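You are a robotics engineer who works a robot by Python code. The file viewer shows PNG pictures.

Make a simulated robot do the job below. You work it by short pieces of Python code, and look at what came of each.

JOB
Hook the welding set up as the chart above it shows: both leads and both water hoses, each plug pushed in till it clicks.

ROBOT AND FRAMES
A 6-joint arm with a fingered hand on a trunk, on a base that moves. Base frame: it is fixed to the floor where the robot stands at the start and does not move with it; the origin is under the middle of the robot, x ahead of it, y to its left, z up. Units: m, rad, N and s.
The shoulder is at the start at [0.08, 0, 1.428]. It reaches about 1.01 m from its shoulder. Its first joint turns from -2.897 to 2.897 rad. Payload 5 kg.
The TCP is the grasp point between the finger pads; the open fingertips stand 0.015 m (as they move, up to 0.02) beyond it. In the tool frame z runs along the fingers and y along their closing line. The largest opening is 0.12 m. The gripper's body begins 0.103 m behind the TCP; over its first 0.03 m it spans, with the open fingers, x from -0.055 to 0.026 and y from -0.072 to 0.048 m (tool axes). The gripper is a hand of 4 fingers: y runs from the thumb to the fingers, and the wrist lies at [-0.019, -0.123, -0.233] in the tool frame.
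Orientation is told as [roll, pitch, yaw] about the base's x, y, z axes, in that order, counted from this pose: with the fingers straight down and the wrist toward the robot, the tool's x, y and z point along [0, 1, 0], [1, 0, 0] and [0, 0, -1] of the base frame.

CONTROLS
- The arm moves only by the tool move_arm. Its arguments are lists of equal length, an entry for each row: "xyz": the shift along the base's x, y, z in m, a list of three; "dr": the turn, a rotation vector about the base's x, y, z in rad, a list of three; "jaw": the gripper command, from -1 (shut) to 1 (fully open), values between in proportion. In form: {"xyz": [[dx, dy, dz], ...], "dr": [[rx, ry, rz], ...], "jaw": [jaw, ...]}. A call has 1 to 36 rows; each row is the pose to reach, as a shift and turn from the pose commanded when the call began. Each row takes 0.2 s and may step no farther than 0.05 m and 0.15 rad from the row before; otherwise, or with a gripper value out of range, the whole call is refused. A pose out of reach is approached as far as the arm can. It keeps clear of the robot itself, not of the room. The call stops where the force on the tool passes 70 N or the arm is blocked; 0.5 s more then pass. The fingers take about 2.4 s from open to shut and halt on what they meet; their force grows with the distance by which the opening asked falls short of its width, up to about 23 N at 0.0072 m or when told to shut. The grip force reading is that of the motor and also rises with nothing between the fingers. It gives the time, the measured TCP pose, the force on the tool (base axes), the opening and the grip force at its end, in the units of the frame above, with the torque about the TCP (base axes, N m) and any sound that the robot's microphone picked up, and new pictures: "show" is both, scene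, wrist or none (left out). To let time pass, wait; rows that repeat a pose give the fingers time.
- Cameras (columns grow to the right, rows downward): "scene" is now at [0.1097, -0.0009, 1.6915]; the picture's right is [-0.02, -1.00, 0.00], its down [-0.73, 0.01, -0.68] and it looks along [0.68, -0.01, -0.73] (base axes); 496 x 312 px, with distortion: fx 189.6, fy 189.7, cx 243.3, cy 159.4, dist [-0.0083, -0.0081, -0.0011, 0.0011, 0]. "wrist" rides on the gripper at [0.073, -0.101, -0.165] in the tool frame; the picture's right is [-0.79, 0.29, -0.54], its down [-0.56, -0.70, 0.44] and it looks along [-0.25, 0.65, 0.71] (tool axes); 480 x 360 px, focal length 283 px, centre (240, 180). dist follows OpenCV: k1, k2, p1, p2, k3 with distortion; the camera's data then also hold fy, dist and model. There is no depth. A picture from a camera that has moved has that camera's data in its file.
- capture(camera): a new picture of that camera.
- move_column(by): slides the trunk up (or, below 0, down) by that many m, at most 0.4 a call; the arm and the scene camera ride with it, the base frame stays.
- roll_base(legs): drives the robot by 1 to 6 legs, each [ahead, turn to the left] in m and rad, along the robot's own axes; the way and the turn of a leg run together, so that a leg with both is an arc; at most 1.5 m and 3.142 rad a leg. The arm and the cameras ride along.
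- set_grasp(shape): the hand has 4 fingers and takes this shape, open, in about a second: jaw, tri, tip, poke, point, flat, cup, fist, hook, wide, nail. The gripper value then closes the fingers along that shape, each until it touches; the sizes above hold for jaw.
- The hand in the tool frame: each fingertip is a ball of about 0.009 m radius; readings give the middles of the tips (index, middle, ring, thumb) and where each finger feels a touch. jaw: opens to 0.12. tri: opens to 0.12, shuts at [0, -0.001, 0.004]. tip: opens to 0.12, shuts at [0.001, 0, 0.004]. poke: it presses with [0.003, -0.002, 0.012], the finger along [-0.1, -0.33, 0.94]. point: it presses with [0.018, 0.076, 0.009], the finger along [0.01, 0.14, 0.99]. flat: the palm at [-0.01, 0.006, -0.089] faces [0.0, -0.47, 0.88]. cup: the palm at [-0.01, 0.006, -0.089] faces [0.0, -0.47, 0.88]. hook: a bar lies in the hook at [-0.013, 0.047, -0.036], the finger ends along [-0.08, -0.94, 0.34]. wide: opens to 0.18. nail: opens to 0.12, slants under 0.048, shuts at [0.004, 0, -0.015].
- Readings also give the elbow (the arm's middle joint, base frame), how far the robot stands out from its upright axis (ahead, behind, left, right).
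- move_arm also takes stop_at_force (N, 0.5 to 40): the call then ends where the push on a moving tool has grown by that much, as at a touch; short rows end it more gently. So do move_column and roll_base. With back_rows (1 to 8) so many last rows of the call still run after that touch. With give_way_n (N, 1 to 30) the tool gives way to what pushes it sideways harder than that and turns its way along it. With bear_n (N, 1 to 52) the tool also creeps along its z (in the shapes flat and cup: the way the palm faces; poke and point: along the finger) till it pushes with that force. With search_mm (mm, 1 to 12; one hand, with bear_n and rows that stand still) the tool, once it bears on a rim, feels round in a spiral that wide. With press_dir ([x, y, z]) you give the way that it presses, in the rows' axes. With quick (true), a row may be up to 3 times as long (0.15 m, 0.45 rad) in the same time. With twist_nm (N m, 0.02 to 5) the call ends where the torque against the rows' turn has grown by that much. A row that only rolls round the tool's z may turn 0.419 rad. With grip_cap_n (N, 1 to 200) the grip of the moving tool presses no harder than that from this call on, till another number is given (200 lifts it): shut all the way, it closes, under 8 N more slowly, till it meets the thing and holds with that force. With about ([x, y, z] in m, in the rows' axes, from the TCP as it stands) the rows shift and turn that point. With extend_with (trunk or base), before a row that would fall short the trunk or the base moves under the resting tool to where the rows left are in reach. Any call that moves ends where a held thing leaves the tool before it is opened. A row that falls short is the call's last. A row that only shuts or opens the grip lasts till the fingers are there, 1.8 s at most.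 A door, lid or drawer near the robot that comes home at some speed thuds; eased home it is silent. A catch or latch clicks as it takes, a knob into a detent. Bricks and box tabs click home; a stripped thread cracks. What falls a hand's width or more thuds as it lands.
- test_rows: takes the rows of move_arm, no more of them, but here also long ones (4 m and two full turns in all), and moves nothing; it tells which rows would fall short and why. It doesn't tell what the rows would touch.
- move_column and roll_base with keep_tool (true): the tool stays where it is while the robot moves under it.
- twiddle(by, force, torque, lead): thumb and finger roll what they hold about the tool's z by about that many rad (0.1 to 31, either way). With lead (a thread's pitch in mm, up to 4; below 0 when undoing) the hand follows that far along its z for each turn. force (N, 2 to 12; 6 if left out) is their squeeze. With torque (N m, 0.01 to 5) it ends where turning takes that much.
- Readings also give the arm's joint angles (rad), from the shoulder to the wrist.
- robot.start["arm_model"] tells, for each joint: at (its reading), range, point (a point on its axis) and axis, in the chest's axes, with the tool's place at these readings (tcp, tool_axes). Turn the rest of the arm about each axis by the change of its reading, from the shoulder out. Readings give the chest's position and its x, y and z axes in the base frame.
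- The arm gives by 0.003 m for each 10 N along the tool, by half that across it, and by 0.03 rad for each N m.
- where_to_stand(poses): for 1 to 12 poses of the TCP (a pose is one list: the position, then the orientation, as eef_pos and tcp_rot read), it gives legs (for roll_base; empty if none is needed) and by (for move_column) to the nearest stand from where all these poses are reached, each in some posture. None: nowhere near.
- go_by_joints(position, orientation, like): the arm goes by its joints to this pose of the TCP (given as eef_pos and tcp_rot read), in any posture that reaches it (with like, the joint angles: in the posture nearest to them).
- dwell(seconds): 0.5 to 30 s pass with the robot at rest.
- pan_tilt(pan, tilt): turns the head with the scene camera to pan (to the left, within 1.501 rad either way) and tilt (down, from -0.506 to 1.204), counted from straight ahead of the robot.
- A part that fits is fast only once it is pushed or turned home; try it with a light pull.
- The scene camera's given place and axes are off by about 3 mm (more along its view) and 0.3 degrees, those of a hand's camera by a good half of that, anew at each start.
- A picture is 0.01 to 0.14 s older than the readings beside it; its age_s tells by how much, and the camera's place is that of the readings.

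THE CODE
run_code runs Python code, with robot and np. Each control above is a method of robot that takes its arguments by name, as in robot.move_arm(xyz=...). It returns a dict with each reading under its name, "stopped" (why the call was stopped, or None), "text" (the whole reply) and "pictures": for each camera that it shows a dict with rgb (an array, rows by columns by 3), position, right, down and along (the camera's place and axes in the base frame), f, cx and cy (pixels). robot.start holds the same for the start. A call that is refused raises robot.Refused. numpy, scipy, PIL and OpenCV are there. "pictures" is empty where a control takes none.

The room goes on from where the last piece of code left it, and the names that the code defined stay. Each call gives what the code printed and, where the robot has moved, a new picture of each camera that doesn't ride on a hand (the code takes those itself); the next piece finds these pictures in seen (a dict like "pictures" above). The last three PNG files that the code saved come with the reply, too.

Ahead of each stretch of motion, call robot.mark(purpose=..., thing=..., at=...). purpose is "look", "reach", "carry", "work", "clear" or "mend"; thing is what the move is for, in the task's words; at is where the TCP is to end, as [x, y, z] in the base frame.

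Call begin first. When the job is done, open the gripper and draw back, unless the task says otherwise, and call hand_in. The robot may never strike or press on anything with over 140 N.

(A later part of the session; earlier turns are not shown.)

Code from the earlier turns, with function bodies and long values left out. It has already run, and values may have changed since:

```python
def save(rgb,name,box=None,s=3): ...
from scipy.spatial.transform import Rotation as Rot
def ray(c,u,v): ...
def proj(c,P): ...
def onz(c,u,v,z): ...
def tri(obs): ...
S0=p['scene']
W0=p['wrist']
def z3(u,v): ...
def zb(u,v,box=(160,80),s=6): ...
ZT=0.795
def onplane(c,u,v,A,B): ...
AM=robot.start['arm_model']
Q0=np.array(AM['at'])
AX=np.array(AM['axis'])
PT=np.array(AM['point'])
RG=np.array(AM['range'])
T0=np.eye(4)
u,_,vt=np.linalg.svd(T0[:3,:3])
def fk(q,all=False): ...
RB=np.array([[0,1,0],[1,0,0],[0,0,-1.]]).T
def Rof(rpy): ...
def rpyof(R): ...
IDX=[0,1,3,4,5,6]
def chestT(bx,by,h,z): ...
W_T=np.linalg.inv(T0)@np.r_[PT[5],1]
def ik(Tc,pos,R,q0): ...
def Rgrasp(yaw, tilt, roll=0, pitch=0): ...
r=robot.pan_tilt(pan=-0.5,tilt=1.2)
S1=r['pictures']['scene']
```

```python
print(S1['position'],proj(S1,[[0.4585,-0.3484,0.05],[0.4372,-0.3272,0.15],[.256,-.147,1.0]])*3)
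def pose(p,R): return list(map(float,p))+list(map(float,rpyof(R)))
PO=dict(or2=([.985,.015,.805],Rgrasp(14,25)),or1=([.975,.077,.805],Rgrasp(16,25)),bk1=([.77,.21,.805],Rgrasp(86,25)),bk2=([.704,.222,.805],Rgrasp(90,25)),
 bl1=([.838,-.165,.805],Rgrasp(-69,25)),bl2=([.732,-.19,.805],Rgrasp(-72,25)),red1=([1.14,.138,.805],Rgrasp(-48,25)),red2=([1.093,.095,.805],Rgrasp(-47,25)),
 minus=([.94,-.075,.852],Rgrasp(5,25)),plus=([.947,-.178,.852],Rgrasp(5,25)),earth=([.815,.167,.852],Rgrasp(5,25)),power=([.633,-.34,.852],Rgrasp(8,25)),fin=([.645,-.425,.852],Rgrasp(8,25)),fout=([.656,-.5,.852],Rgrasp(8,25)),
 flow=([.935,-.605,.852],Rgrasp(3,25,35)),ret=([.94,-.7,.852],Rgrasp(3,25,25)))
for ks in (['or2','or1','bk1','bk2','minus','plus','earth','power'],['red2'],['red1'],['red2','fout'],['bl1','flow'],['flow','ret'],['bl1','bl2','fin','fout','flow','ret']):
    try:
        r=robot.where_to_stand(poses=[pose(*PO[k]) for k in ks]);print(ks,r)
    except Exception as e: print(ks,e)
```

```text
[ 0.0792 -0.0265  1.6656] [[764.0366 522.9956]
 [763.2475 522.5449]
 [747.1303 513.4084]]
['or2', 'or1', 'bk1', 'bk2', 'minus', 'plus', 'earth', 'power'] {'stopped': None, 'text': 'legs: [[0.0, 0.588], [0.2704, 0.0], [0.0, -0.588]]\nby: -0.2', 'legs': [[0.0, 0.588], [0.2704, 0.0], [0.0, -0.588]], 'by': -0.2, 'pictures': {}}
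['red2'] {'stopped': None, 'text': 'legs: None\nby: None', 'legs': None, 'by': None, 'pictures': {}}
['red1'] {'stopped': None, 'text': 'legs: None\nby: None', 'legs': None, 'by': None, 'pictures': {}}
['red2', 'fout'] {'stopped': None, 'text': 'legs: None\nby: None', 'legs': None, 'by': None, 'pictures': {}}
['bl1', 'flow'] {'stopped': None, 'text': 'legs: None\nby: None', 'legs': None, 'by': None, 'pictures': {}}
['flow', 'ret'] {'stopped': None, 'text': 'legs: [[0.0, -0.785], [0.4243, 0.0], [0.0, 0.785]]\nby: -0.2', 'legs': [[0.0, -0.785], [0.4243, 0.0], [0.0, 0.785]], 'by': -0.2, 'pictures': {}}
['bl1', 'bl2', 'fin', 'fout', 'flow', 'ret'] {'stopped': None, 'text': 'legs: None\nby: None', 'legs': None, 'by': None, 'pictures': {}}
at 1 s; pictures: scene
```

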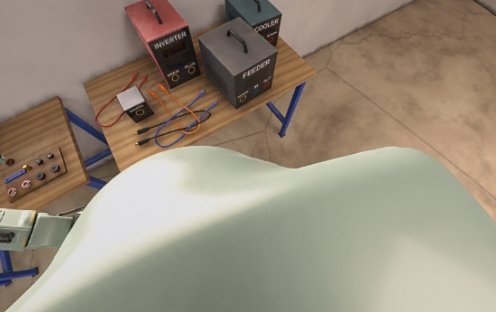

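```python
def mkbox(FL,yaw,w,d,z0,z1): return dict(o=np.array([FL[0],FL[1],0.]),yaw=yaw,lo=np.array([0,-w,z0]),hi=np.array([d,0,z1]))
def setboxes():
    B={}
    for k,(FL,yaw,w,d,h) in BX.items():
        B[k]=mkbox(FL,yaw,w,d,ZT,ZT+h)
        if k!='earth':
            b=mkbox(FL,yaw,w,d,ZT+h,ZT+h+.045);b['lo'][:2]=[d/2-.075,-w/2-.01];b['hi'][:2]=[d/2+.075,-w/2+.01];B[k+'_h']=b
    B['table']=mkbox((.555,.364),5,1.21,.71,ZT-.035,ZT)
    B['wall']=mkbox((1.2,1.3),5,4,.2,0,3)
    return B
BX=dict(inv=((.9654,-.025),4.5,.2,.3,.29),feed=((.656,-.293),8,.248,.3,.24),cool=((.961,-.548),3.5,.203,.3,.19),earth=((.8404,.223),5,.11,.11,.107))
BOX=setboxes()
def sdf(b,P):
    R=Rot.from_euler('z',b['yaw'],degrees=True).as_matrix();L=(P-b['o'])@R
    d=np.maximum(b['lo']-L,L-b['hi']);return np.linalg.norm(np.maximum(d,0),axis=1)+np.minimum(d.max(1),0)
def seg(a,b,r,n,name): return [(np.array(a)+(np.array(b)-np.array(a))*t,r,name) for t in np.linspace(0,1,n)]
def handmodel(gap=.02):
    H=[]
    H+=seg([.008,gap/2+.009,.004],[.012,.037,-.08],.0095,8,'index')
    H+=seg([-.014,gap/2+.009,.004],[-.012,.037,-.08],.0095,8,'middle')
    H+=seg([0,-gap/2-.01,.003],[.005,-gap/2-.03,-.045],.0105,5,'thumb')+seg([.005,-gap/2-.03,-.045],[.01,-.04,-.1],.017,4,'thumb')
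    for x in (.012,-.015,-.043): H+=seg([x,.03,-.088],[x,-.045,-.13],.017,5,'palm')
    H+=seg([-.0195,-.06,-.15],[-.0195,-.1,-.2],.04,3,'flange')+[(np.array([-.0195,-.123,-.233]),.06,'wrist'),(np.array([.073,-.101,-.165]),.022,'cam')]
    return np.array([h[0] for h in H]),np.array([h[1] for h in H]),[h[2] for h in H]
def clear(pos,R,Tc=None,q=None,gap=.02,skip=()):
    P,r,n=handmodel(gap);P=P@R.T+pos;n=list(n)
    if q is not None:
        T,J=fk(q,True);J=[(Tc@np.r_[j,1])[:3] for j in J]
        A=seg(J[1],J[3],.06,8,'upper')+seg(J[3],J[5],.06,8,'fore')
        P=np.vstack([P,[a[0] for a in A]]);r=np.r_[r,[a[1] for a in A]];n+=[a[2] for a in A]
    out=[]
    for k,b in BOX.items():
        d=sdf(b,P)-r
        if k=='table': d[[i for i,x in enumerate(n) if x in('index','middle','thumb')]]=9
        if k in skip: continue
        i=d.argmin();out.append((round(float(d[i]),3),n[i],k))
    return sorted(out)[:2]
def solve(Tc,pos,R,seeds=None):
    res=[]
    L=np.linalg.inv(Tc)@np.r_[np.array(pos)+R@W_T[:3],1];a=-np.arctan2(L[1],L[0]-.08)
    for s in seeds or [[a,.6,0,1.,r,w,t] for r,w in ((0,-1),(-1.2,-1),(1.2,-1)) for t in (-1.5,0,1.5)]:
        q,e=ik(Tc,pos,R,s)
        if e<1e-3 and q[5]<0: return q
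    return None
for st in [(.15,0,0,1.3),(.22,0,.087,1.3),(.22,.1,0,1.25)]:
    Tc=chestT(*st);print(st)
    for k,(pp,R) in PO.items():
        q=solve(Tc,np.array(pp),R)
        print('  ',k,None if q is None else q.round(2),clear(np.array(pp),R,Tc,q))
```

```text
(0.15, 0, 0, 1.3)
   or2 [-0.17  0.66  0.    1.04 -0.64 -1.28  1.7 ] [(-0.013, 'palm', 'inv'), (0.03, 'flange', 'earth')]
   or1 [-0.27  0.66  0.    1.05 -0.66 -1.32  1.75] [(-0.009, 'flange', 'earth'), (0.049, 'palm', 'inv')]
   bk1 [-0.25  0.14  0.    1.85  0.14 -1.25  0.47] [(0.029, 'palm', 'earth'), (0.055, 'palm', 'table')]
   bk2 [-0.29  0.01  0.    2.01  0.16 -1.28  0.45] [(0.055, 'palm', 'table'), (0.091, 'palm', 'earth')]
   bl1 [ 0.02  0.92  0.    0.53 -0.61 -1.92  2.83] [(-0.004, 'wrist', 'inv'), (0.055, 'palm', 'table')]
   bl2 None [(0.055, 'palm', 'table'), (0.07, 'index', 'feed')]
   red1 None [(0.055, 'palm', 'table'), (0.061, 'cam', 'wall')]
   red2 None [(0.043, 'palm', 'earth'), (0.055, 'palm', 'table')]
   minus [-0.06  0.57  0.    1.34 -0.64 -1.48  1.61] [(0.011, 'index', 'inv'), (0.102, 'palm', 'table')]
   plus [ 0.11  0.59  0.    1.3  -0.56 -1.37  1.48] [(0.012, 'index', 'inv'), (0.028, 'palm', 'feed')]
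   earth [-0.55  0.45  0.    1.55 -0.8  -1.84  1.89] [(0.012, 'index', 'earth'), (0.102, 'palm', 'table')]
   power [ 0.71  0.04  0.    2.13 -0.14 -1.42  0.83] [(0.011, 'index', 'feed'), (0.115, 'palm', 'table')]
   fin [ 0.85  0.2   0.    1.93 -0.05 -1.37  0.72] [(0.011, 'index', 'feed'), (0.113, 'palm', 'table')]
   fout [ 0.93  0.34  0.    1.72  0.01 -1.3   0.65] [(0.01, 'index', 'feed'), (0.086, 'cam', 'feed_h')]
   flow None [(0.011, 'index', 'cool'), (0.058, 'wrist', 'feed')]
   ret None [(0.012, 'index', 'cool'), (0.083, 'palm', 'table')]
(0.22, 0, 0.087, 1.3)
   or2 [-0.09  0.46  0.    1.39 -0.63 -1.41  1.62] [(-0.013, 'palm', 'inv'), (0.03, 'flange', 'earth')]
   or1 [-0.2   0.46  0.    1.39 -0.65 -1.45  1.67] [(-0.009, 'flange', 'earth'), (0.049, 'palm', 'inv')]
   bk1 [-0.19 -0.02  0.    2.05  0.12 -1.28  0.5 ] [(0.029, 'palm', 'earth'), (0.055, 'palm', 'table')]
   bk2 [-0.25 -0.15  0.    2.18  0.12 -1.28  0.5 ] [(0.055, 'palm', 'table'), (0.091, 'palm', 'earth')]
   bl1 None [(-0.004, 'wrist', 'inv'), (0.055, 'palm', 'table')]
   bl2 None [(0.055, 'palm', 'table'), (0.07, 'index', 'feed')]
   red1 None [(0.055, 'palm', 'table'), (0.061, 'cam', 'wall')]
   red2 None [(0.043, 'palm', 'earth'), (0.055, 'palm', 'table')]
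   minus [ 0.03  0.4   0.    1.63 -0.63 -1.57  1.54] [(0.011, 'index', 'inv'), (0.102, 'palm', 'table')]
   plus [ 0.23  0.42  0.    1.59 -0.54 -1.46  1.4 ] [(0.012, 'index', 'inv'), (0.028, 'palm', 'feed')]
   earth [-0.52  0.31  0.    1.77 -0.83 -1.94  1.87] [(0.012, 'index', 'earth'), (0.102, 'palm', 'table')]
   power [ 0.96 -0.06  0.    2.24 -0.03 -1.42  0.7 ] [(0.011, 'index', 'feed'), (0.115, 'palm', 'table')]
   fin [ 1.08  0.11  0.    2.04  0.05 -1.39  0.6 ] [(0.011, 'index', 'feed'), (0.113, 'palm', 'table')]
   fout [ 1.15  0.27  0.    1.83  0.1  -1.34  0.53] [(0.01, 'index', 'feed'), (0.086, 'cam', 'feed_h')]
   flow None [(0.011, 'index', 'cool'), (0.058, 'wrist', 'feed')]
   ret None [(0.012, 'index', 'cool'), (0.083, 'palm', 'table')]
(0.22, 0.1, 0, 1.25)
   or2 [-0.01  0.46  0.    1.53 -0.54 -1.44  1.4 ] [(-0.013, 'palm', 'inv'), (0.03, 'flange', 'earth')]
   or1 [-0.12  0.44  0.    1.57 -0.57 -1.49  1.45] [(-0.009, 'flange', 'earth'), (0.049, 'palm', 'inv')]
   bk1 [-0.01  0.    0.    2.18  0.29 -1.48  0.31] [(0.029, 'palm', 'earth'), (0.055, 'palm', 'table')]
   bk2 [-0.02 -0.14  0.    2.33  0.33 -1.5   0.27] [(0.055, 'palm', 'table'), (0.091, 'palm', 'earth')]
   bl1 None [(-0.004, 'wrist', 'inv'), (0.055, 'palm', 'table')]
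   bl2 None [(0.055, 'palm', 'table'), (0.07, 'index', 'feed')]
   red1 None [(0.055, 'palm', 'table'), (0.061, 'cam', 'wall')]
   red2 None [(0.043, 'palm', 'earth'), (0.055, 'palm', 'table')]
   minus [ 0.12  0.45  0.    1.7  -0.55 -1.59  1.34] [(0.011, 'index', 'inv'), (0.066, 'upper', 'table')]
   plus [ 0.31  0.52  0.    1.59 -0.44 -1.47  1.22] [(0.012, 'index', 'inv'), (0.028, 'palm', 'feed')]
   earth [-0.43  0.26  0.    2.01 -0.83 -1.96  1.62] [(0.012, 'index', 'earth'), (0.082, 'fore', 'table')]
   power [ 1.03  0.18  0.    2.12  0.08 -1.54  0.58] [(0.011, 'index', 'feed'), (0.115, 'palm', 'table')]
   fin [ 1.1   0.35  0.    1.87  0.12 -1.47  0.51] [(0.011, 'index', 'feed'), (0.113, 'palm', 'table')]
   fout [ 1.15  0.51  0.    1.61  0.16 -1.37  0.46] [(0.01, 'index', 'feed'), (0.086, 'cam', 'feed_h')]
   flow None [(0.011, 'index', 'cool'), (0.058, 'wrist', 'feed')]
   ret None [(0.012, 'index', 'cool'), (0.083, 'palm', 'table')]
at 1 s; pictures: none, as the robot has not moved
```

```python
robot.mark(purpose='reach',thing='plugs of the leads on the table',at=[0.49,0.52,1.07])
r=robot.pan_tilt(pan=-0.016,tilt=0.822)
r=robot.move_column(by=-0.12)
print(r['text'])
S2=robot.capture(camera='scene')['pictures']['scene']
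print(S2['position'])
save(S2['rgb'],'a.png',None,3)
save(S2['rgb'],'b.png',(160,60,400,210),6)
```

```text
time: 4.7
eef_pos: [0.4904, 0.5202, 1.0672]
tcp_rot: [0.0, 0.0, 0.0]
force: [0.1, -0.9, -0.3]
torque: [0.03, -0.02, 0.01]
finger_gap: 0.1196
grasp_force: 0.1
shape: jaw
fingertips: [[0.0083, 0.068, 0.0036], [-0.0141, 0.0687, 0.0048], [-0.0366, 0.0689, -0.0006], [-0.0003, -0.0694, 0.0019]]
joint angles: [-1.049, 0.841, 0.0, 1.602, -0.613, -2.004, 0.66]
elbow: [0.2448, 0.2869, 1.0658]
trunk travel left (down, up): [-0.587, 0.253]
robot x, y, heading: [0.0018, -0.0021, -0.004]
stands out: [0.582, 0.296, 0.611, 0.338]
chest position: [0.0006, 0.0, 1.307]
chest axes: [[1.0, 0.0, 0.0002], [0.0, 1.0, 0.0], [-0.0002, 0.0, 1.0]]
head pan, tilt: [-0.017, 0.822]
[ 0.1092 -0.0014  1.5711]
at 5 s; pictures: scene, a.png, b.png
```

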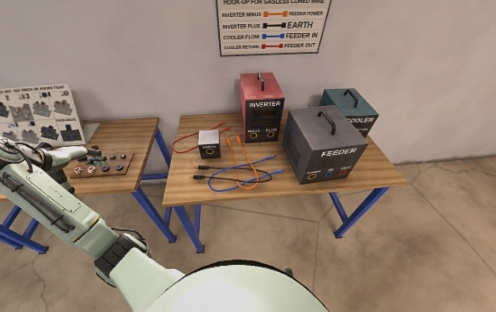

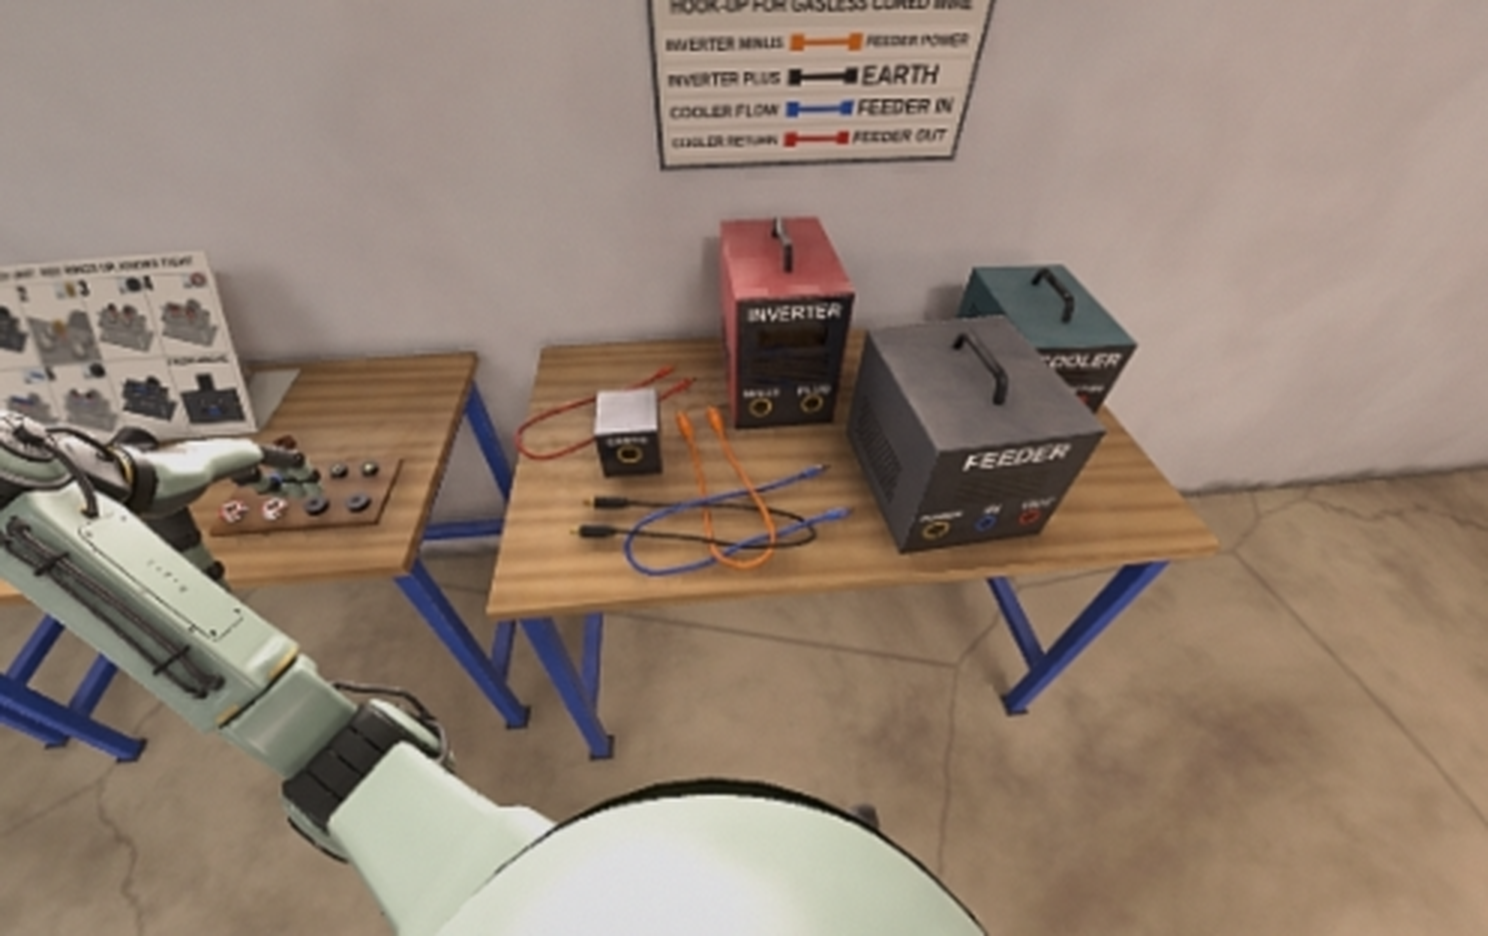

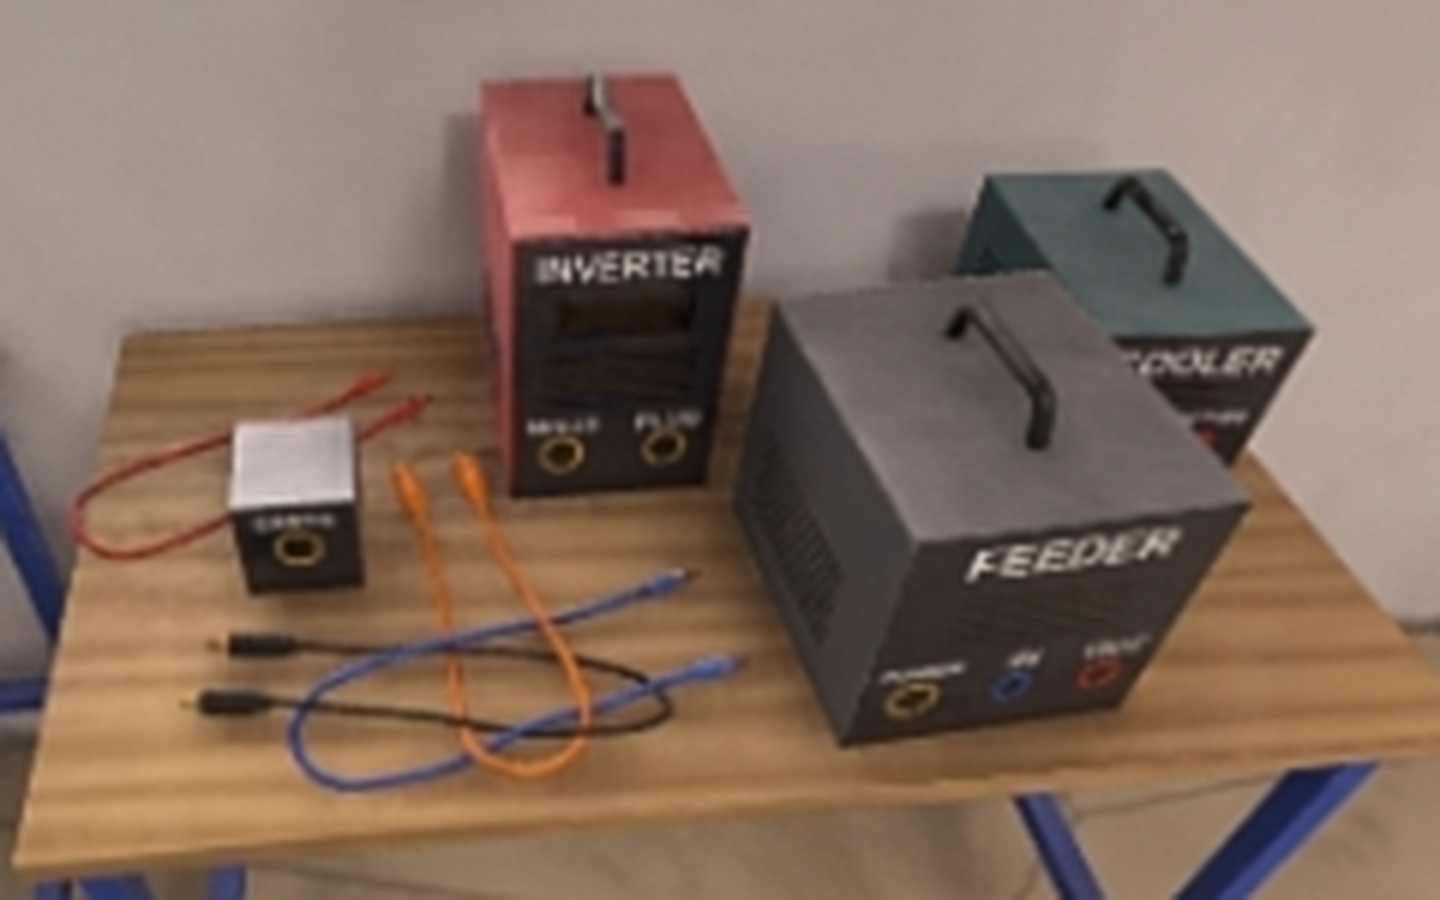

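```python
robot.mark(purpose='reach',thing='plug of the orange lead',at=[0.49,0.52,1.07])
r=robot.set_grasp(shape='tip');print(r['text'])
W1=robot.capture(camera='wrist')['pictures']['wrist'];save(W1['rgb'],'a.png',None,3)
S3=robot.capture(camera='scene')['pictures']['scene'];save(S3['rgb'],'b.png',(0,110,130,220),8)
def zb2(u,v): return zb(u,v,(160,60))
for k,a,b in [('tFL',(62,820),(14,860)),('tBL',(150,298),(126,336)),('invFL',(512,463),(511,497)),('feedFL',(815,706),(841,747)),('feedFR',(1068,669),(1118,707)),('minus',(558,424),(561,454)),('plus',(654,416),(664,447)),('earth',(317,516),(298,548)),('power',(876,664),(911,699)),('in',(968,651),(1011,686)),('out',(1049,640),(1099,675))]:
    print(k,tri([(S0,*zb(*a)),(S2,*zb2(*b))]))
```

```text
time: 5.6
eef_pos: [0.4906, 0.5204, 1.0667]
tcp_rot: [0.0, 0.0, 0.0]
force: [0.7, 0.2, -0.3]
torque: [-0.01, 0.01, -0.01]
finger_gap: 0.113
grasp_force: 0.0
shape: tip
fingertips: [[0.0016, 0.0678, 0.0029], [-0.011, -0.0044, -0.0501], [-0.0327, -0.008, -0.0623], [0.0004, -0.0697, 0.003]]
joint angles: [-1.049, 0.841, 0.0, 1.604, -0.613, -2.004, 0.66]
elbow: [0.2415, 0.2821, 1.0644]
trunk travel left (down, up): [-0.587, 0.253]
robot x, y, heading: [0.0018, -0.0021, -0.004]
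stands out: [0.57, 0.296, 0.611, 0.338]
chest position: [0.0008, 0.0003, 1.307]
chest axes: [[1.0, 0.0, 0.0], [0.0, 1.0, -0.0002], [0.0, 0.0002, 1.0]]
head pan, tilt: [-0.017, 0.822]
tFL (array([0.5228, 0.3361, 0.861 ]), [0.001, 0.001])
tBL (array([1.2489, 0.421 , 0.8041]), [0.001, 0.001])
invFL (array([ 0.9351, -0.0244,  0.8268]), [0.0002, 0.0002])
feedFL (array([ 0.657 , -0.2934,  0.794 ]), [0.0005, 0.0005])
feedFR (array([ 0.6803, -0.5272,  0.8123]), [0.0001, 0.0001])
minus (array([ 0.9568, -0.0728,  0.862 ]), [0.0004, 0.0004])
plus (array([ 0.9773, -0.1758,  0.8522]), [0.0002, 0.0002])
earth (array([0.8414, 0.1689, 0.853 ]), [0.0003, 0.0003])
power (array([ 0.6661, -0.3394,  0.8466]), [0.0005, 0.0005])
in (array([ 0.6812, -0.4268,  0.8422]), [0.0005, 0.0005])
out (array([ 0.6936, -0.5051,  0.8393]), [0.0006, 0.0006])
at 7 s; pictures: scene, a.png, b.png
```

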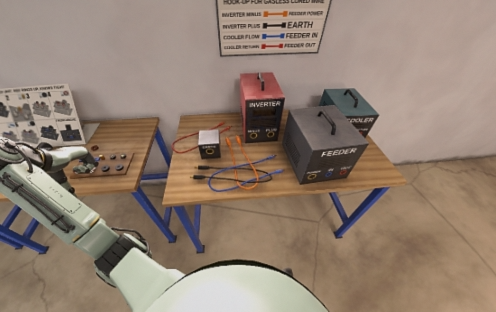

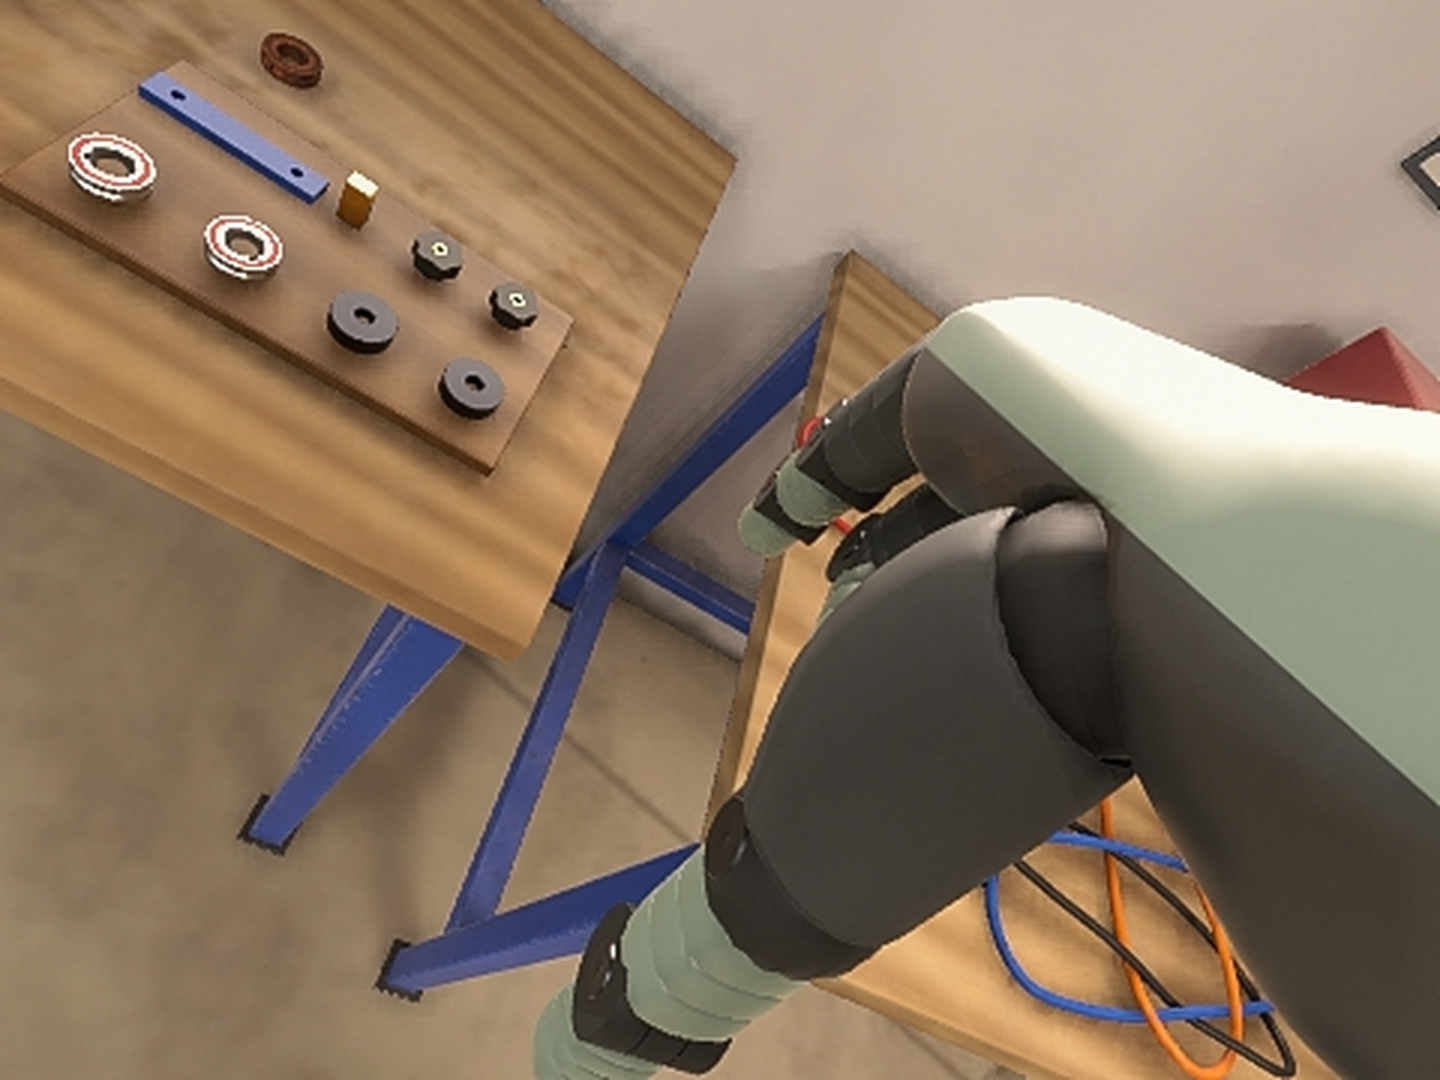

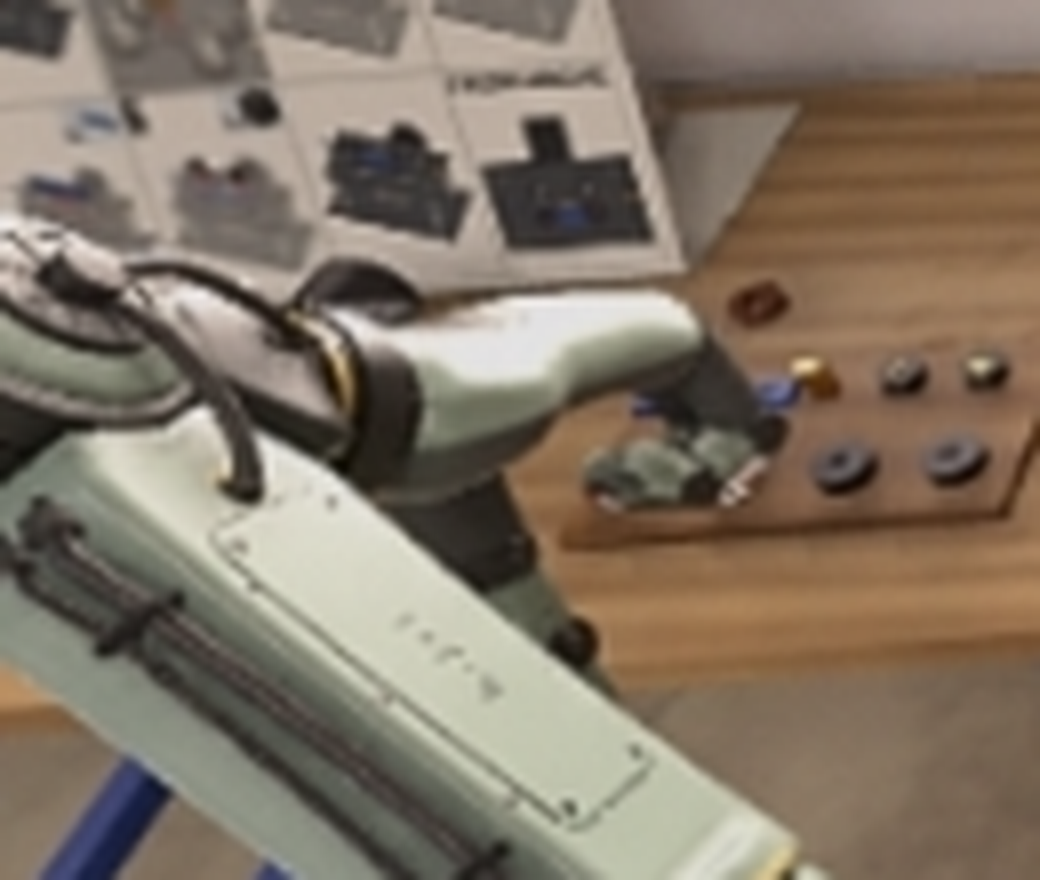

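```python
def handmodel(gap=.02):
    H=[]
    H+=seg([.002,gap/2+.009,.004],[.012,.037,-.08],.0095,8,'index')
    H+=seg([-.012,.037,-.08],[-.012,.04,-.037],.01,4,'curl')+seg([-.012,.04,-.037],[-.011,-.004,-.048],.01,4,'curl')
    H+=seg([-.035,.035,-.085],[-.035,.038,-.042],.01,4,'curl')+seg([-.035,.038,-.042],[-.033,-.008,-.058],.01,4,'curl')
    H+=seg([0,-gap/2-.01,.003],[.005,-gap/2-.03,-.045],.0105,5,'thumb')+seg([.005,-gap/2-.03,-.045],[.01,-.04,-.1],.017,4,'thumb')
    for x in (.012,-.015,-.043): H+=seg([x,.03,-.088],[x,-.045,-.13],.017,5,'palm')
    H+=seg([-.0195,-.06,-.15],[-.0195,-.1,-.2],.04,3,'flange')+[(np.array([-.0195,-.123,-.233]),.06,'wrist'),(np.array([.073,-.101,-.165]),.022,'cam')]
    return np.array([h[0] for h in H]),np.array([h[1] for h in H]),[h[2] for h in H]
for k,pp,yaw in [('or2',[.985,.015,.807],14),('or1',[.975,.077,.807],16),('bl1',[.838,-.165,.807],-69),('red2',[1.093,.095,.807],-47)]:
  for tilt in (10,20,30,38):
    for roll in (-10,0,10):
        print(k,tilt,roll,clear(np.array(pp),Rgrasp(yaw,tilt,roll),gap=.04))
```

```text
or2 10 -10 [(-0.008, 'curl', 'inv'), (0.01, 'flange', 'earth')]
or2 10 0 [(-0.014, 'curl', 'inv'), (0.036, 'curl', 'table')]
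or2 10 10 [(-0.024, 'palm', 'inv'), (0.029, 'curl', 'table')]
or2 20 -10 [(-0.009, 'curl', 'inv'), (0.008, 'flange', 'earth')]
or2 20 0 [(-0.015, 'curl', 'inv'), (0.029, 'curl', 'table')]
or2 20 10 [(-0.026, 'palm', 'inv'), (0.022, 'curl', 'table')]
or2 30 -10 [(-0.01, 'curl', 'inv'), (-0.001, 'flange', 'earth')]
or2 30 0 [(-0.011, 'curl', 'inv'), (0.021, 'curl', 'table')]
or2 30 10 [(-0.017, 'index', 'inv'), (0.014, 'curl', 'table')]
or2 38 -10 [(-0.007, 'curl', 'inv'), (-0.005, 'flange', 'earth')]
or2 38 0 [(-0.01, 'index', 'inv'), (0.014, 'curl', 'table')]
or2 38 10 [(-0.014, 'index', 'inv'), (0.007, 'curl', 'table')]
or1 10 -10 [(-0.022, 'thumb', 'earth'), (0.043, 'curl', 'table')]
or1 10 0 [(-0.018, 'thumb', 'earth'), (0.036, 'curl', 'table')]
or1 10 10 [(-0.01, 'thumb', 'earth'), (0.029, 'curl', 'table')]
or1 20 -10 [(-0.024, 'thumb', 'earth'), (0.036, 'curl', 'table')]
or1 20 0 [(-0.017, 'thumb', 'earth'), (0.029, 'curl', 'table')]
or1 20 10 [(-0.009, 'thumb', 'earth'), (0.022, 'curl', 'table')]
or1 30 -10 [(-0.027, 'flange', 'earth'), (0.027, 'curl', 'table')]
or1 30 0 [(-0.015, 'thumb', 'earth'), (0.021, 'curl', 'table')]
or1 30 10 [(-0.008, 'thumb', 'earth'), (0.014, 'curl', 'table')]
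or1 38 -10 [(-0.041, 'flange', 'earth'), (0.02, 'curl', 'table')]
or1 38 0 [(-0.026, 'flange', 'earth'), (0.014, 'curl', 'table')]
or1 38 10 [(-0.007, 'thumb', 'earth'), (0.007, 'curl', 'table')]
bl1 10 -10 [(-0.059, 'wrist', 'inv'), (0.043, 'curl', 'table')]
bl1 10 0 [(-0.023, 'wrist', 'inv'), (0.036, 'curl', 'table')]
bl1 10 10 [(0.016, 'wrist', 'inv'), (0.029, 'curl', 'table')]
bl1 20 -10 [(-0.043, 'wrist', 'inv'), (0.036, 'curl', 'table')]
bl1 20 0 [(-0.012, 'wrist', 'inv'), (0.029, 'curl', 'table')]
bl1 20 10 [(0.022, 'curl', 'table'), (0.025, 'wrist', 'inv')]
bl1 30 -10 [(-0.009, 'wrist', 'inv'), (0.027, 'curl', 'table')]
bl1 30 0 [(0.007, 'wrist', 'inv'), (0.021, 'curl', 'table')]
bl1 30 10 [(0.014, 'curl', 'table'), (0.035, 'wrist', 'inv')]
bl1 38 -10 [(0.004, 'cam', 'inv'), (0.02, 'curl', 'table')]
bl1 38 0 [(0.014, 'curl', 'table'), (0.027, 'wrist', 'inv')]
bl1 38 10 [(0.007, 'curl', 'table'), (0.047, 'wrist', 'inv')]
red2 10 -10 [(0.043, 'curl', 'table'), (0.061, 'cam', 'wall')]
red2 10 0 [(0.036, 'curl', 'table'), (0.055, 'palm', 'earth')]
red2 10 10 [(0.029, 'curl', 'table'), (0.047, 'palm', 'earth')]
red2 20 -10 [(0.036, 'curl', 'table'), (0.056, 'palm', 'earth')]
red2 20 0 [(0.029, 'curl', 'table'), (0.046, 'palm', 'earth')]
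red2 20 10 [(0.022, 'curl', 'table'), (0.038, 'palm', 'earth')]
red2 30 -10 [(0.027, 'curl', 'table'), (0.048, 'palm', 'earth')]
red2 30 0 [(0.021, 'curl', 'table'), (0.04, 'palm', 'earth')]
red2 30 10 [(0.014, 'curl', 'table'), (0.033, 'palm', 'earth')]
red2 38 -10 [(0.02, 'curl', 'table'), (0.042, 'palm', 'earth')]
red2 38 0 [(0.014, 'curl', 'table'), (0.036, 'palm', 'earth')]
red2 38 10 [(0.007, 'curl', 'table'), (0.03, 'palm', 'earth')]
at 7 s; pictures: none, as the robot has not moved
```

```python
import time
PO=dict(or2=([.985,.015,.807],Rgrasp(14,30)),bk1=([.77,.21,.807],Rgrasp(86,30)),bk2=([.704,.222,.807],Rgrasp(90,30)),
 bl1=([.838,-.165,.807],Rgrasp(-69,33,5)),bl2=([.732,-.19,.807],Rgrasp(-72,30,5)),red2=([1.093,.095,.807],Rgrasp(-47,35,10)),
 minus=([.94,-.075,.852],Rgrasp(5,30)),plus=([.947,-.178,.852],Rgrasp(5,30)),earth=([.815,.167,.852],Rgrasp(5,30,15)),power=([.633,-.34,.852],Rgrasp(8,30)),fin=([.645,-.425,.852],Rgrasp(8,30)),fout=([.656,-.5,.852],Rgrasp(8,30)),
 flow=([.935,-.605,.852],Rgrasp(3,30,25)),ret=([.94,-.7,.852],Rgrasp(3,30,10)))
t=time.time()
def quick(Tc,pos,R):
    pos=np.array(pos)
    L=(np.linalg.inv(Tc)@np.r_[pos+R@W_T[:3],1])[:3]-[.08,0,0]
    if np.linalg.norm(L)>.748: return None
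    a=-np.arctan2(L[1],L[0])
    return solve(Tc,pos,R,[[a,.5,0,1.3,-.4,-1.4,t] for t in (1.5,0)])
for z in (1.3,1.42):
 for by in (.2,.1,0,-.15,-.3,-.45):
  for bx in (.1,.2,.28):
    Tc=chestT(bx,by,.05,z);s=''
    for k,(pp,R) in PO.items():
        q=quick(Tc,pp,R)
        if q is not None:
            c=[x for x in clear(np.array(pp),R,Tc,q) if x[1] in('upper','fore') and x[0]<.02]
            s+=k+('!' if c else '')+('(%.2f,%.2f) '%(q[5],q[6]) if k[:2] in('bl','re') else ' ')
    print(z,bx,by,s)
print(time.time()-t)
```

```text
1.3 0.1 0.2 or2 bk1 bk2 bl2(-1.76,2.58) minus plus earth power fin fout 
1.3 0.2 0.2 or2 bk1 bk2 bl1(-1.77,2.58) bl2(-1.89,2.37) minus plus earth power fin fout 
1.3 0.28 0.2 or2 bk1 bk2 bl1(-1.86,2.42) bl2(-1.92,2.24) minus plus earth power fin fout 
1.3 0.1 0.1 or2 bk1 bk2 bl2(-1.93,2.63) minus plus earth power fin fout 
1.3 0.2 0.1 or2 bk1 bk2 bl1(-1.92,2.64) minus plus earth power fin fout 
1.3 0.28 0.1 or2 bk1 bk2 minus plus earth power fin fout 
1.3 0.1 0 or2 bk1 bk2 minus plus earth power fin fout 
1.3 0.2 0 or2 bk1 bk2 minus plus earth power fin fout 
1.3 0.28 0 or2 bk1 bk2 minus plus earth power fin fout 
1.3 0.1 -0.15 bk1 bk2 minus plus earth power fin fout 
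1.3 0.2 -0.15 or2 bk1 bk2 minus plus earth power fin fout flow! ret!(-0.85,1.03) 
1.3 0.28 -0.15 or2 bk1 bk2 minus plus earth power fin fout flow! ret!(-1.11,0.92) 
1.3 0.1 -0.3 bk1 bk2 minus plus power fin fout flow! ret!(-0.92,1.35) 
1.3 0.2 -0.3 or2 bk1 bk2 minus plus earth power fin fout flow! ret!(-1.22,1.19) 
1.3 0.28 -0.3 or2 bk1 bk2 minus plus earth fout flow! ret!(-1.34,1.09) 
1.3 0.1 -0.45 bk2 power fin fout flow! ret!(-1.21,1.49) 
1.3 0.2 -0.45 bk1 bk2 plus power fin fout flow! ret!(-1.40,1.38) 
1.3 0.28 -0.45 bk1 bk2 minus plus! fin fout flow! ret!(-1.48,1.30) 
1.42 0.1 0.2 bk1 bk2 minus earth power fin 
1.42 0.2 0.2 or2 bk1 bk2 bl2(-1.62,2.61) minus plus earth power fin fout 
1.42 0.28 0.2 or2 bk1 bk2 bl1(-1.60,2.67) bl2(-1.67,2.48) minus plus earth power fin fout 
1.42 0.1 0.1 bk1 bk2 minus plus earth power fin fout 
1.42 0.2 0.1 or2 bk1 bk2 bl1(-1.58,2.95) bl2(-1.79,2.70) minus plus earth power fin fout 
1.42 0.28 0.1 or2 bk1 bk2 bl1(-1.76,2.77) bl2(-1.83,2.60) minus plus earth power fin fout 
1.42 0.1 0 bk1 bk2 minus plus earth power fin fout 
1.42 0.2 0 or2 bk1 bk2 bl2(-1.93,2.84) minus plus earth power fin fout 
1.42 0.28 0 or2 bk1 bk2 bl1(-1.89,2.90) bl2(-1.98,2.77) minus plus earth power fin fout 
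1.42 0.1 -0.15 bk1 bk2 minus plus earth power fin fout 
1.42 0.2 -0.15 or2 bk1 bk2 minus plus earth power fin fout 
1.42 0.28 -0.15 or2 bk1 bk2 minus plus earth power fin fout flow! ret!(-0.70,0.92) 
1.42 0.1 -0.3 bk1 bk2 power fin fout 
1.42 0.2 -0.3 bk1 bk2 minus plus earth power fin fout flow! ret!(-0.88,1.26) 
1.42 0.28 -0.3 or2 bk1 bk2 bl1(-1.96,-2.79) minus plus earth power fin fout flow! ret!(-1.02,1.14) 
1.42 0.1 -0.45 power fin fout flow! ret(-0.84,1.68) 
1.42 0.2 -0.45 bk2 plus power fin fout flow! ret!(-1.09,1.49) 
1.42 0.28 -0.45 bk1 bk2 plus power fin fout flow! ret!(-1.17,1.40) 
5.935179233551025
at 7 s; pictures: none, as the robot has not moved
```

```python
def endof(legs,s=None):
    x,y,h=s if s is not None else (0.0018,-0.0021,-0.004)
    for a,t in legs:
        if abs(t)<1e-6: x+=a*np.cos(h);y+=a*np.sin(h)
        else: x+=a/t*(np.sin(h+t)-np.sin(h));y-=a/t*(np.cos(h+t)-np.cos(h));h+=t
    return np.array([x,y,h])
for y in (.3,0,-.3,-.7):
  for x in (1.0,1.08,1.15,1.22):
    r=robot.where_to_stand(poses=[pose([x,y,.81],Rgrasp(90,20))])
    print(y,x,None if r['legs'] is None else endof(r['legs']).round(3),r['by'])
```

```text
0.3 1.0 [ 0.302  0.071 -0.004] 0.0
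0.3 1.08 [ 0.302  0.071 -0.004] -0.2
0.3 1.15 [ 0.452 -0.004 -0.004] -0.1
0.3 1.22 [ 0.527 -0.079 -0.004] -0.1
0 1.0 [ 0.227 -0.078 -0.004] -0.1
0 1.08 [ 0.377 -0.004 -0.004] 0.0
0 1.15 [ 0.377 -0.078 -0.004] -0.1
0 1.22 [ 0.451 -0.079 -0.004] -0.1
-0.3 1.0 [ 0.301 -0.228 -0.004] 0.0
-0.3 1.08 [ 0.376 -0.229 -0.004] 0.0
-0.3 1.15 [ 0.451 -0.229 -0.004] 0.0
-0.3 1.22 [ 0.526 -0.229 -0.004] 0.0
-0.7 1.0 [ 0.45  -0.379 -0.004] -0.1
-0.7 1.08 [ 0.45  -0.454 -0.004] -0.1
-0.7 1.15 [ 0.525 -0.454 -0.004] -0.1
-0.7 1.22 [ 0.6   -0.455 -0.004] -0.1
at 11 s; pictures: scene
```

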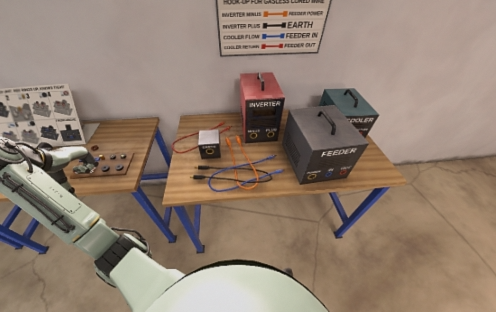

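```python
A3=[AX[i]/max(np.linalg.norm(AX[i]),1e-9) for i in range(7)]
# closed-form IK (spherical wrist), normal posture with q6<0 and flipped one
Tz,Jz=fk(np.zeros(7),True)
SH=np.array([.0799,0,0]);U0=Jz[3]-Jz[1];F0=Jz[5]-Jz[3];LU=np.linalg.norm(U0);LF=np.linalg.norm(F0)
aU=np.arctan2(U0[0],-U0[2]);aF=np.arctan2(F0[0],-F0[2])
def axes_at(q):
    Rr=np.eye(3);out=[]
    for i in range(7):
        out.append(Rr@A3[i])
        if i!=2: Rr=Rr@Rot.from_rotvec(A3[i]*(q[i]-Q0[i])).as_matrix()
    return out
print(np.array(axes_at(np.zeros(7))),LU,LF,aU,aF)
def Ry(a): c,s=np.cos(a),np.sin(a);return np.array([[c,0,s],[0,1,0],[-s,0,c]])
def Rz(a): c,s=np.cos(a),np.sin(a);return np.array([[c,-s,0],[s,c,0],[0,0,1]])
```

```text
[[ 0.0001  0.0002 -1.    ]
 [ 0.0001 -1.     -0.0002]
 [ 0.      0.      0.    ]
 [ 0.0001 -1.     -0.0002]
 [ 0.0002  0.0002 -1.    ]
 [ 0.0002 -1.     -0.0002]
 [ 0.0002  0.0002 -1.    ]] 0.4089650963101863 0.3420718730602283 0.09495559631353248 -0.11314835141894235
at 11 s; pictures: none, as the robot has not moved
```

```python
R0z=Tz[:3,:3]
WT=W_T[:3]
def cik(Tc,pos,R,flip=False):
    Rc=Tc[:3,:3];w=Rc.T@(np.array(pos)+R@WT-Tc[:3,3])-SH;Rl=Rc.T@R
    D=np.linalg.norm(w)
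    c=(D*D-LU*LU-LF*LF)/(2*LU*LF)
    if abs(c)>1: return None
    b=np.arccos(c);q1=-np.arctan2(w[1],w[0]);rho=np.hypot(w[0],w[1])
    au=np.arctan2(rho,-w[2])-np.arctan2(LF*np.sin(b),LU+LF*np.cos(b))
    q2=au-aU;q4=b+aU-aF
    M=(Rz(-q1)@Ry(-(q2+q4))).T@Rl@R0z.T   # = Rz(-q5) Ry(-q6) Rz(-q7)
    be=np.arccos(np.clip(M[2,2],-1,1));al=np.arctan2(M[1,2],M[0,2]);ga=np.arctan2(M[2,1],-M[2,0])
    q5,q6,q7=-al,-be,-ga
    if flip: q5,q6,q7=(q5+2*np.pi)%(2*np.pi)-np.pi,-q6,(q7+2*np.pi)%(2*np.pi)-np.pi
    return np.array([q1,q2,0,q4,q5,q6,q7])
def margin(q): 
    return -9 if q is None else float(np.minimum(q-RG[:,0],RG[:,1]-q)[IDX].min())
print(cik(chestT(0,0,0,1.307),[0.4906,0.5204,1.0667],Rof([0,0,0])))
def armpts(Tc,q):
    u=Rz(-q[0])@Ry(-q[1])@U0;f=Rz(-q[0])@Ry(-q[1]-q[3])@F0
    return [Tc[:3,:3]@x+Tc[:3,3] for x in (SH,SH+u,SH+u+f)]
for b in BOX.values(): b['R']=Rz(np.radians(b['yaw']))
def sdf(b,P):
    if 'R' not in b: b['R']=Rz(np.radians(b['yaw']))
    L=(P-b['o'])@b['R'];d=np.maximum(b['lo']-L,L-b['hi']);return np.linalg.norm(np.maximum(d,0),axis=1)+np.minimum(d.max(1),0)
tt=np.linspace(0,1,9)[:,None]
def armclear(Tc,q):
    s,e,w=armpts(Tc,q);P=np.vstack([s+(e-s)*tt,e+(w-e)*tt])
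    return min(sdf(b,P).min() for b in BOX.values())-.06
OPT=dict(bk1=[([.77,.21,.807],Rgrasp(86,30))],bk2=[([.704,.222,.807],Rgrasp(90,30))],
 bl1=[([.838,-.165,.807],Rgrasp(-69,33,5))],bl2=[([.732,-.19,.807],Rgrasp(-72,30,5))],red2=[([1.093,.095,.807],Rgrasp(-47,30,5))],red1=[([1.14,.138,.807],Rgrasp(-48,30,5))])
for k,pp,yaw in [('minus',[.94,-.075,.852],5),('plus',[.947,-.178,.852],5),('earth',[.815,.167,.852],5),('power',[.633,-.34,.852],8),('fin',[.645,-.425,.852],8),('fout',[.656,-.5,.852],8),('flow',[.935,-.605,.852],3),('ret',[.94,-.7,.852],3)]:
    OPT[k]=[(pp,Rgrasp(yaw,30,ro)) for ro in (-15,0,15,30,45) if [x for x in clear(np.array(pp),Rgrasp(yaw,30,ro)) if x[1] not in('index','thumb') and x[0]<.02]==[]]
    print(k,len(OPT[k]))
def feas(Tc,k):
    best=None
    for pp,R in OPT[k]:
        q=cik(Tc,pp,R)
        if margin(q)<.04 or q[3]<.5: continue
        if armclear(Tc,q)<.02: continue
        e=np.linalg.inv(Tc)@np.r_[armpts(Tc,q)[1],1]
        return k+('*' if e[0]<0 and abs(e[1])<.2 else '')
    return None
for by in (.15,0,-.1,-.2,-.3,-.4,-.55,-.7):
  for bx in (.2,.3,.4,.5):
    if np.hypot(bx-.59,by-.33)<.37 or np.hypot(bx-.687,by+.79)<.37: continue
    d={}
    for z in (1.2,1.3,1.4,1.5,1.55):
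        Tc=chestT(bx,by,.05,z)
        for k in OPT:
            f=feas(Tc,k)
            if f: d.setdefault(k,[]).append(str(z)[2:]+('*' if '*' in f else ''))
    print(bx,by,' '.join(k+':'+','.join(d[k]) for k in OPT if k in d))
```

```text
[-1.0494  0.8411  0.      1.6009 -0.612  -2.0023  0.6621]
minus 5
plus 2
earth 5
power 5
fin 5
fout 5
flow 2
ret 3
0.2 0.15 bk1:2,3,4,5,55 bk2:2,3,4,5,55 bl1:3,4 bl2:4,5 minus:2,3,4,5,55 plus:2,3,4,5 earth:2,3,4,5,55 power:2,3,4,5,55 fin:2,3,4,5,55 fout:2,3,4,5
0.2 0 bk1:2,3,4,5,55 bk2:2,3,4,5,55 minus:2,3,4,5,55 plus:2,3,4,5,55 earth:2,3,4,5,55 power:2,3,4,5,55 fin:2,3,4,5,55 fout:2,3,4,5,55
0.3 0 bk1:2,3,4,5,55 bk2:3*,4*,5*,55* bl1:4 bl2:5 minus:3,4,5,55 plus:3,4,5,55 earth:3,4,5,55 power:3,4,5,55 fin:2,3,4,5,55 fout:2,3,4,5,55
0.4 0 bk1:3*,4*,5*,55* bk2:3*,4*,5*,55* bl2:5 minus:3,4,5,55 plus:3,4,5,55 earth:3,4,5,55 power:3,4,5,55 fin:2,3,4,5,55 fout:2,3,4,5,55
0.2 -0.1 bk1:2,3,4,5,55 bk2:2,3,4,5,55 minus:2,3,4,5,55 plus:2,3,4,5,55 earth:3,4,5,55 power:3*,4*,5*,55 fin:2,3,4,5,55 fout:2,3,4,5,55
0.3 -0.1 bk1:2,3,4,5,55 bk2:2,3,4,5,55 minus:3,4,5,55 plus:3,4,5,55 earth:3,4,5,55 power:3*,4*,5*,55* fin:3,4,5,55 fout:2,3,4,5,55
0.4 -0.1 bk1:2,3,4,5,55 bk2:3,4,5,55 minus:3,4,5,55 plus:3,4,5,55 earth:3,4,5,55 power:3,4,5,55 fin:3,4,5,55 fout:2,3,4,5,55
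0.5 -0.1 bk1:3,4,5,55 bk2:3,4,5,55 bl1:55 bl2:55* minus:3,4,5,55 plus:3*,4*,5*,55 earth:3,4,5,55 power:3,4,5,55 fin:3,4,5,55 fout:3,4,5,55 flow:5
0.2 -0.2 bk1:2,3,4,5,55 bk2:2,3,4,5,55 bl2:5 minus:2,3,4,5,55 plus:2,3,4,5,55 earth:2,3,4,5,55 power:3*,4*,5*,55* fin:3*,4*,5*,55 fout:2,3,4,5,55
0.3 -0.2 bk1:2,3,4,5,55 bk2:2,3,4,5,55 bl1:5 bl2:55 minus:3,4,5,55 plus:3,4,5,55 earth:3,4,5,55 power:3*,4*,5*,55* fin:3*,4*,5*,55* fout:3,4*,5,55 ret:3,4
0.4 -0.2 bk1:3,4,5,55 bk2:2,3,4,5,55 bl1:55 bl2:55 minus:3,4,5,55 plus:3,4,5,55 earth:3,4,5,55 power:4,5,55 fin:4,5,55 fout:3,4,5,55 flow:55 ret:4,5,55
0.5 -0.2 bk1:3,4,5,55 bk2:3,4,5,55 bl1:55 minus:3,4,5,55 plus:3,4,5,55 earth:4 power:4,5,55 fin:3,4,5,55 fout:3,4,5,55 flow:55 ret:5,55
0.2 -0.3 bk1:2,3,4,5 bk2:2,3,4,5,55 minus:2,3,4,5,55 plus:2,3,4,5 earth:2,3,4,5 power:3*,4*,5*,55 fin:3*,4*,5*,55* fout:3*,4*,5*,55 flow:5 ret:2,3,4
0.3 -0.3 bk1:2,3,4,5,55 bk2:2,3,4,5,55 bl2:55 minus:2,3,4,5,55 plus:3,4,5,55 earth:3,4,5,55 power:3*,4*,5*,55* fin:3*,4*,5*,55* fout:3*,4*,5*,55* flow:5,55 ret:4,5,55
0.4 -0.3 bk1:3,4,5,55 bk2:2,3,4,5,55 bl2:55 minus:3,4,5,55 plus:3,4,5,55 earth:3,4,5 power:4*,5*,55* fin:4,5,55 fout:4,5,55 flow:55 ret:5,55
0.5 -0.3 bk1:5,55 bk2:3,4,5,55 bl1:55 minus:5,55 plus:55 earth:3 power:5,55 fin:5,55 fout:5,55 ret:5,55
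0.2 -0.4 bk1:2,3,4 bk2:2,3,4 minus:2,3,4,5 plus:2,3,4 earth:2,3,4 power:3,4,5,55 fin:2,3,4*,5,55 fout:3*,4*,5*,55* flow:5,55 ret:2,3,4,5
0.3 -0.4 bk1:2,3,4,5 bk2:2,3,4,5 bl2:5 minus:3,4,5,55 plus:2,3,4,5,55 earth:2,3,4 power:4*,5,55 fin:3*,4*,5*,55* fout:3*,4*,5*,55* flow:55 ret:2,3,4,5,55
0.4 -0.4 bk1:3,4,5 bk2:2,3,4,5,55 bl2:55 minus:4,5,55 plus:5,55 earth:3,4 power:4,5*,55* fin:4*,5*,55* fout:4,5,55* flow:55 ret:5,55
0.5 -0.4 bk1:5,55 bk2:4,5,55 minus:5,55 plus:55 earth:55 power:5,55 fin:5,55 fout:5,55 ret:55
0.2 -0.55 bk2:2 minus:3 power:3,4,5,55 fin:3,4,5,55 fout:3,4,5,55 flow:2,3,4,5,55 ret:2,3,4,5,55
0.3 -0.55 bk1:2 bk2:2,3 minus:4,5 plus:4 earth:2 power:4,5,55 fin:4,5,55 fout:4,5,55 flow:3,4,5,55 ret:3,4,5,55
0.4 -0.55 bk1:2,3 bk2:2,3 minus:5,55 plus:5 fin:4,5*,55* fout:4,5,55* flow:5,55 ret:3,4,5,55
0.2 -0.7 power:3,4,5,55 fin:3,4,5,55 fout:3,4,5,55 flow:2,3,4,5,55 ret:2,3,4,5,55
0.3 -0.7 power:3,4,5 fin:3,4,5,55 fout:4,5,55 flow:3,4,5,55 ret:3,4,5,55
at 11 s; pictures: none, as the robot has not moved
```

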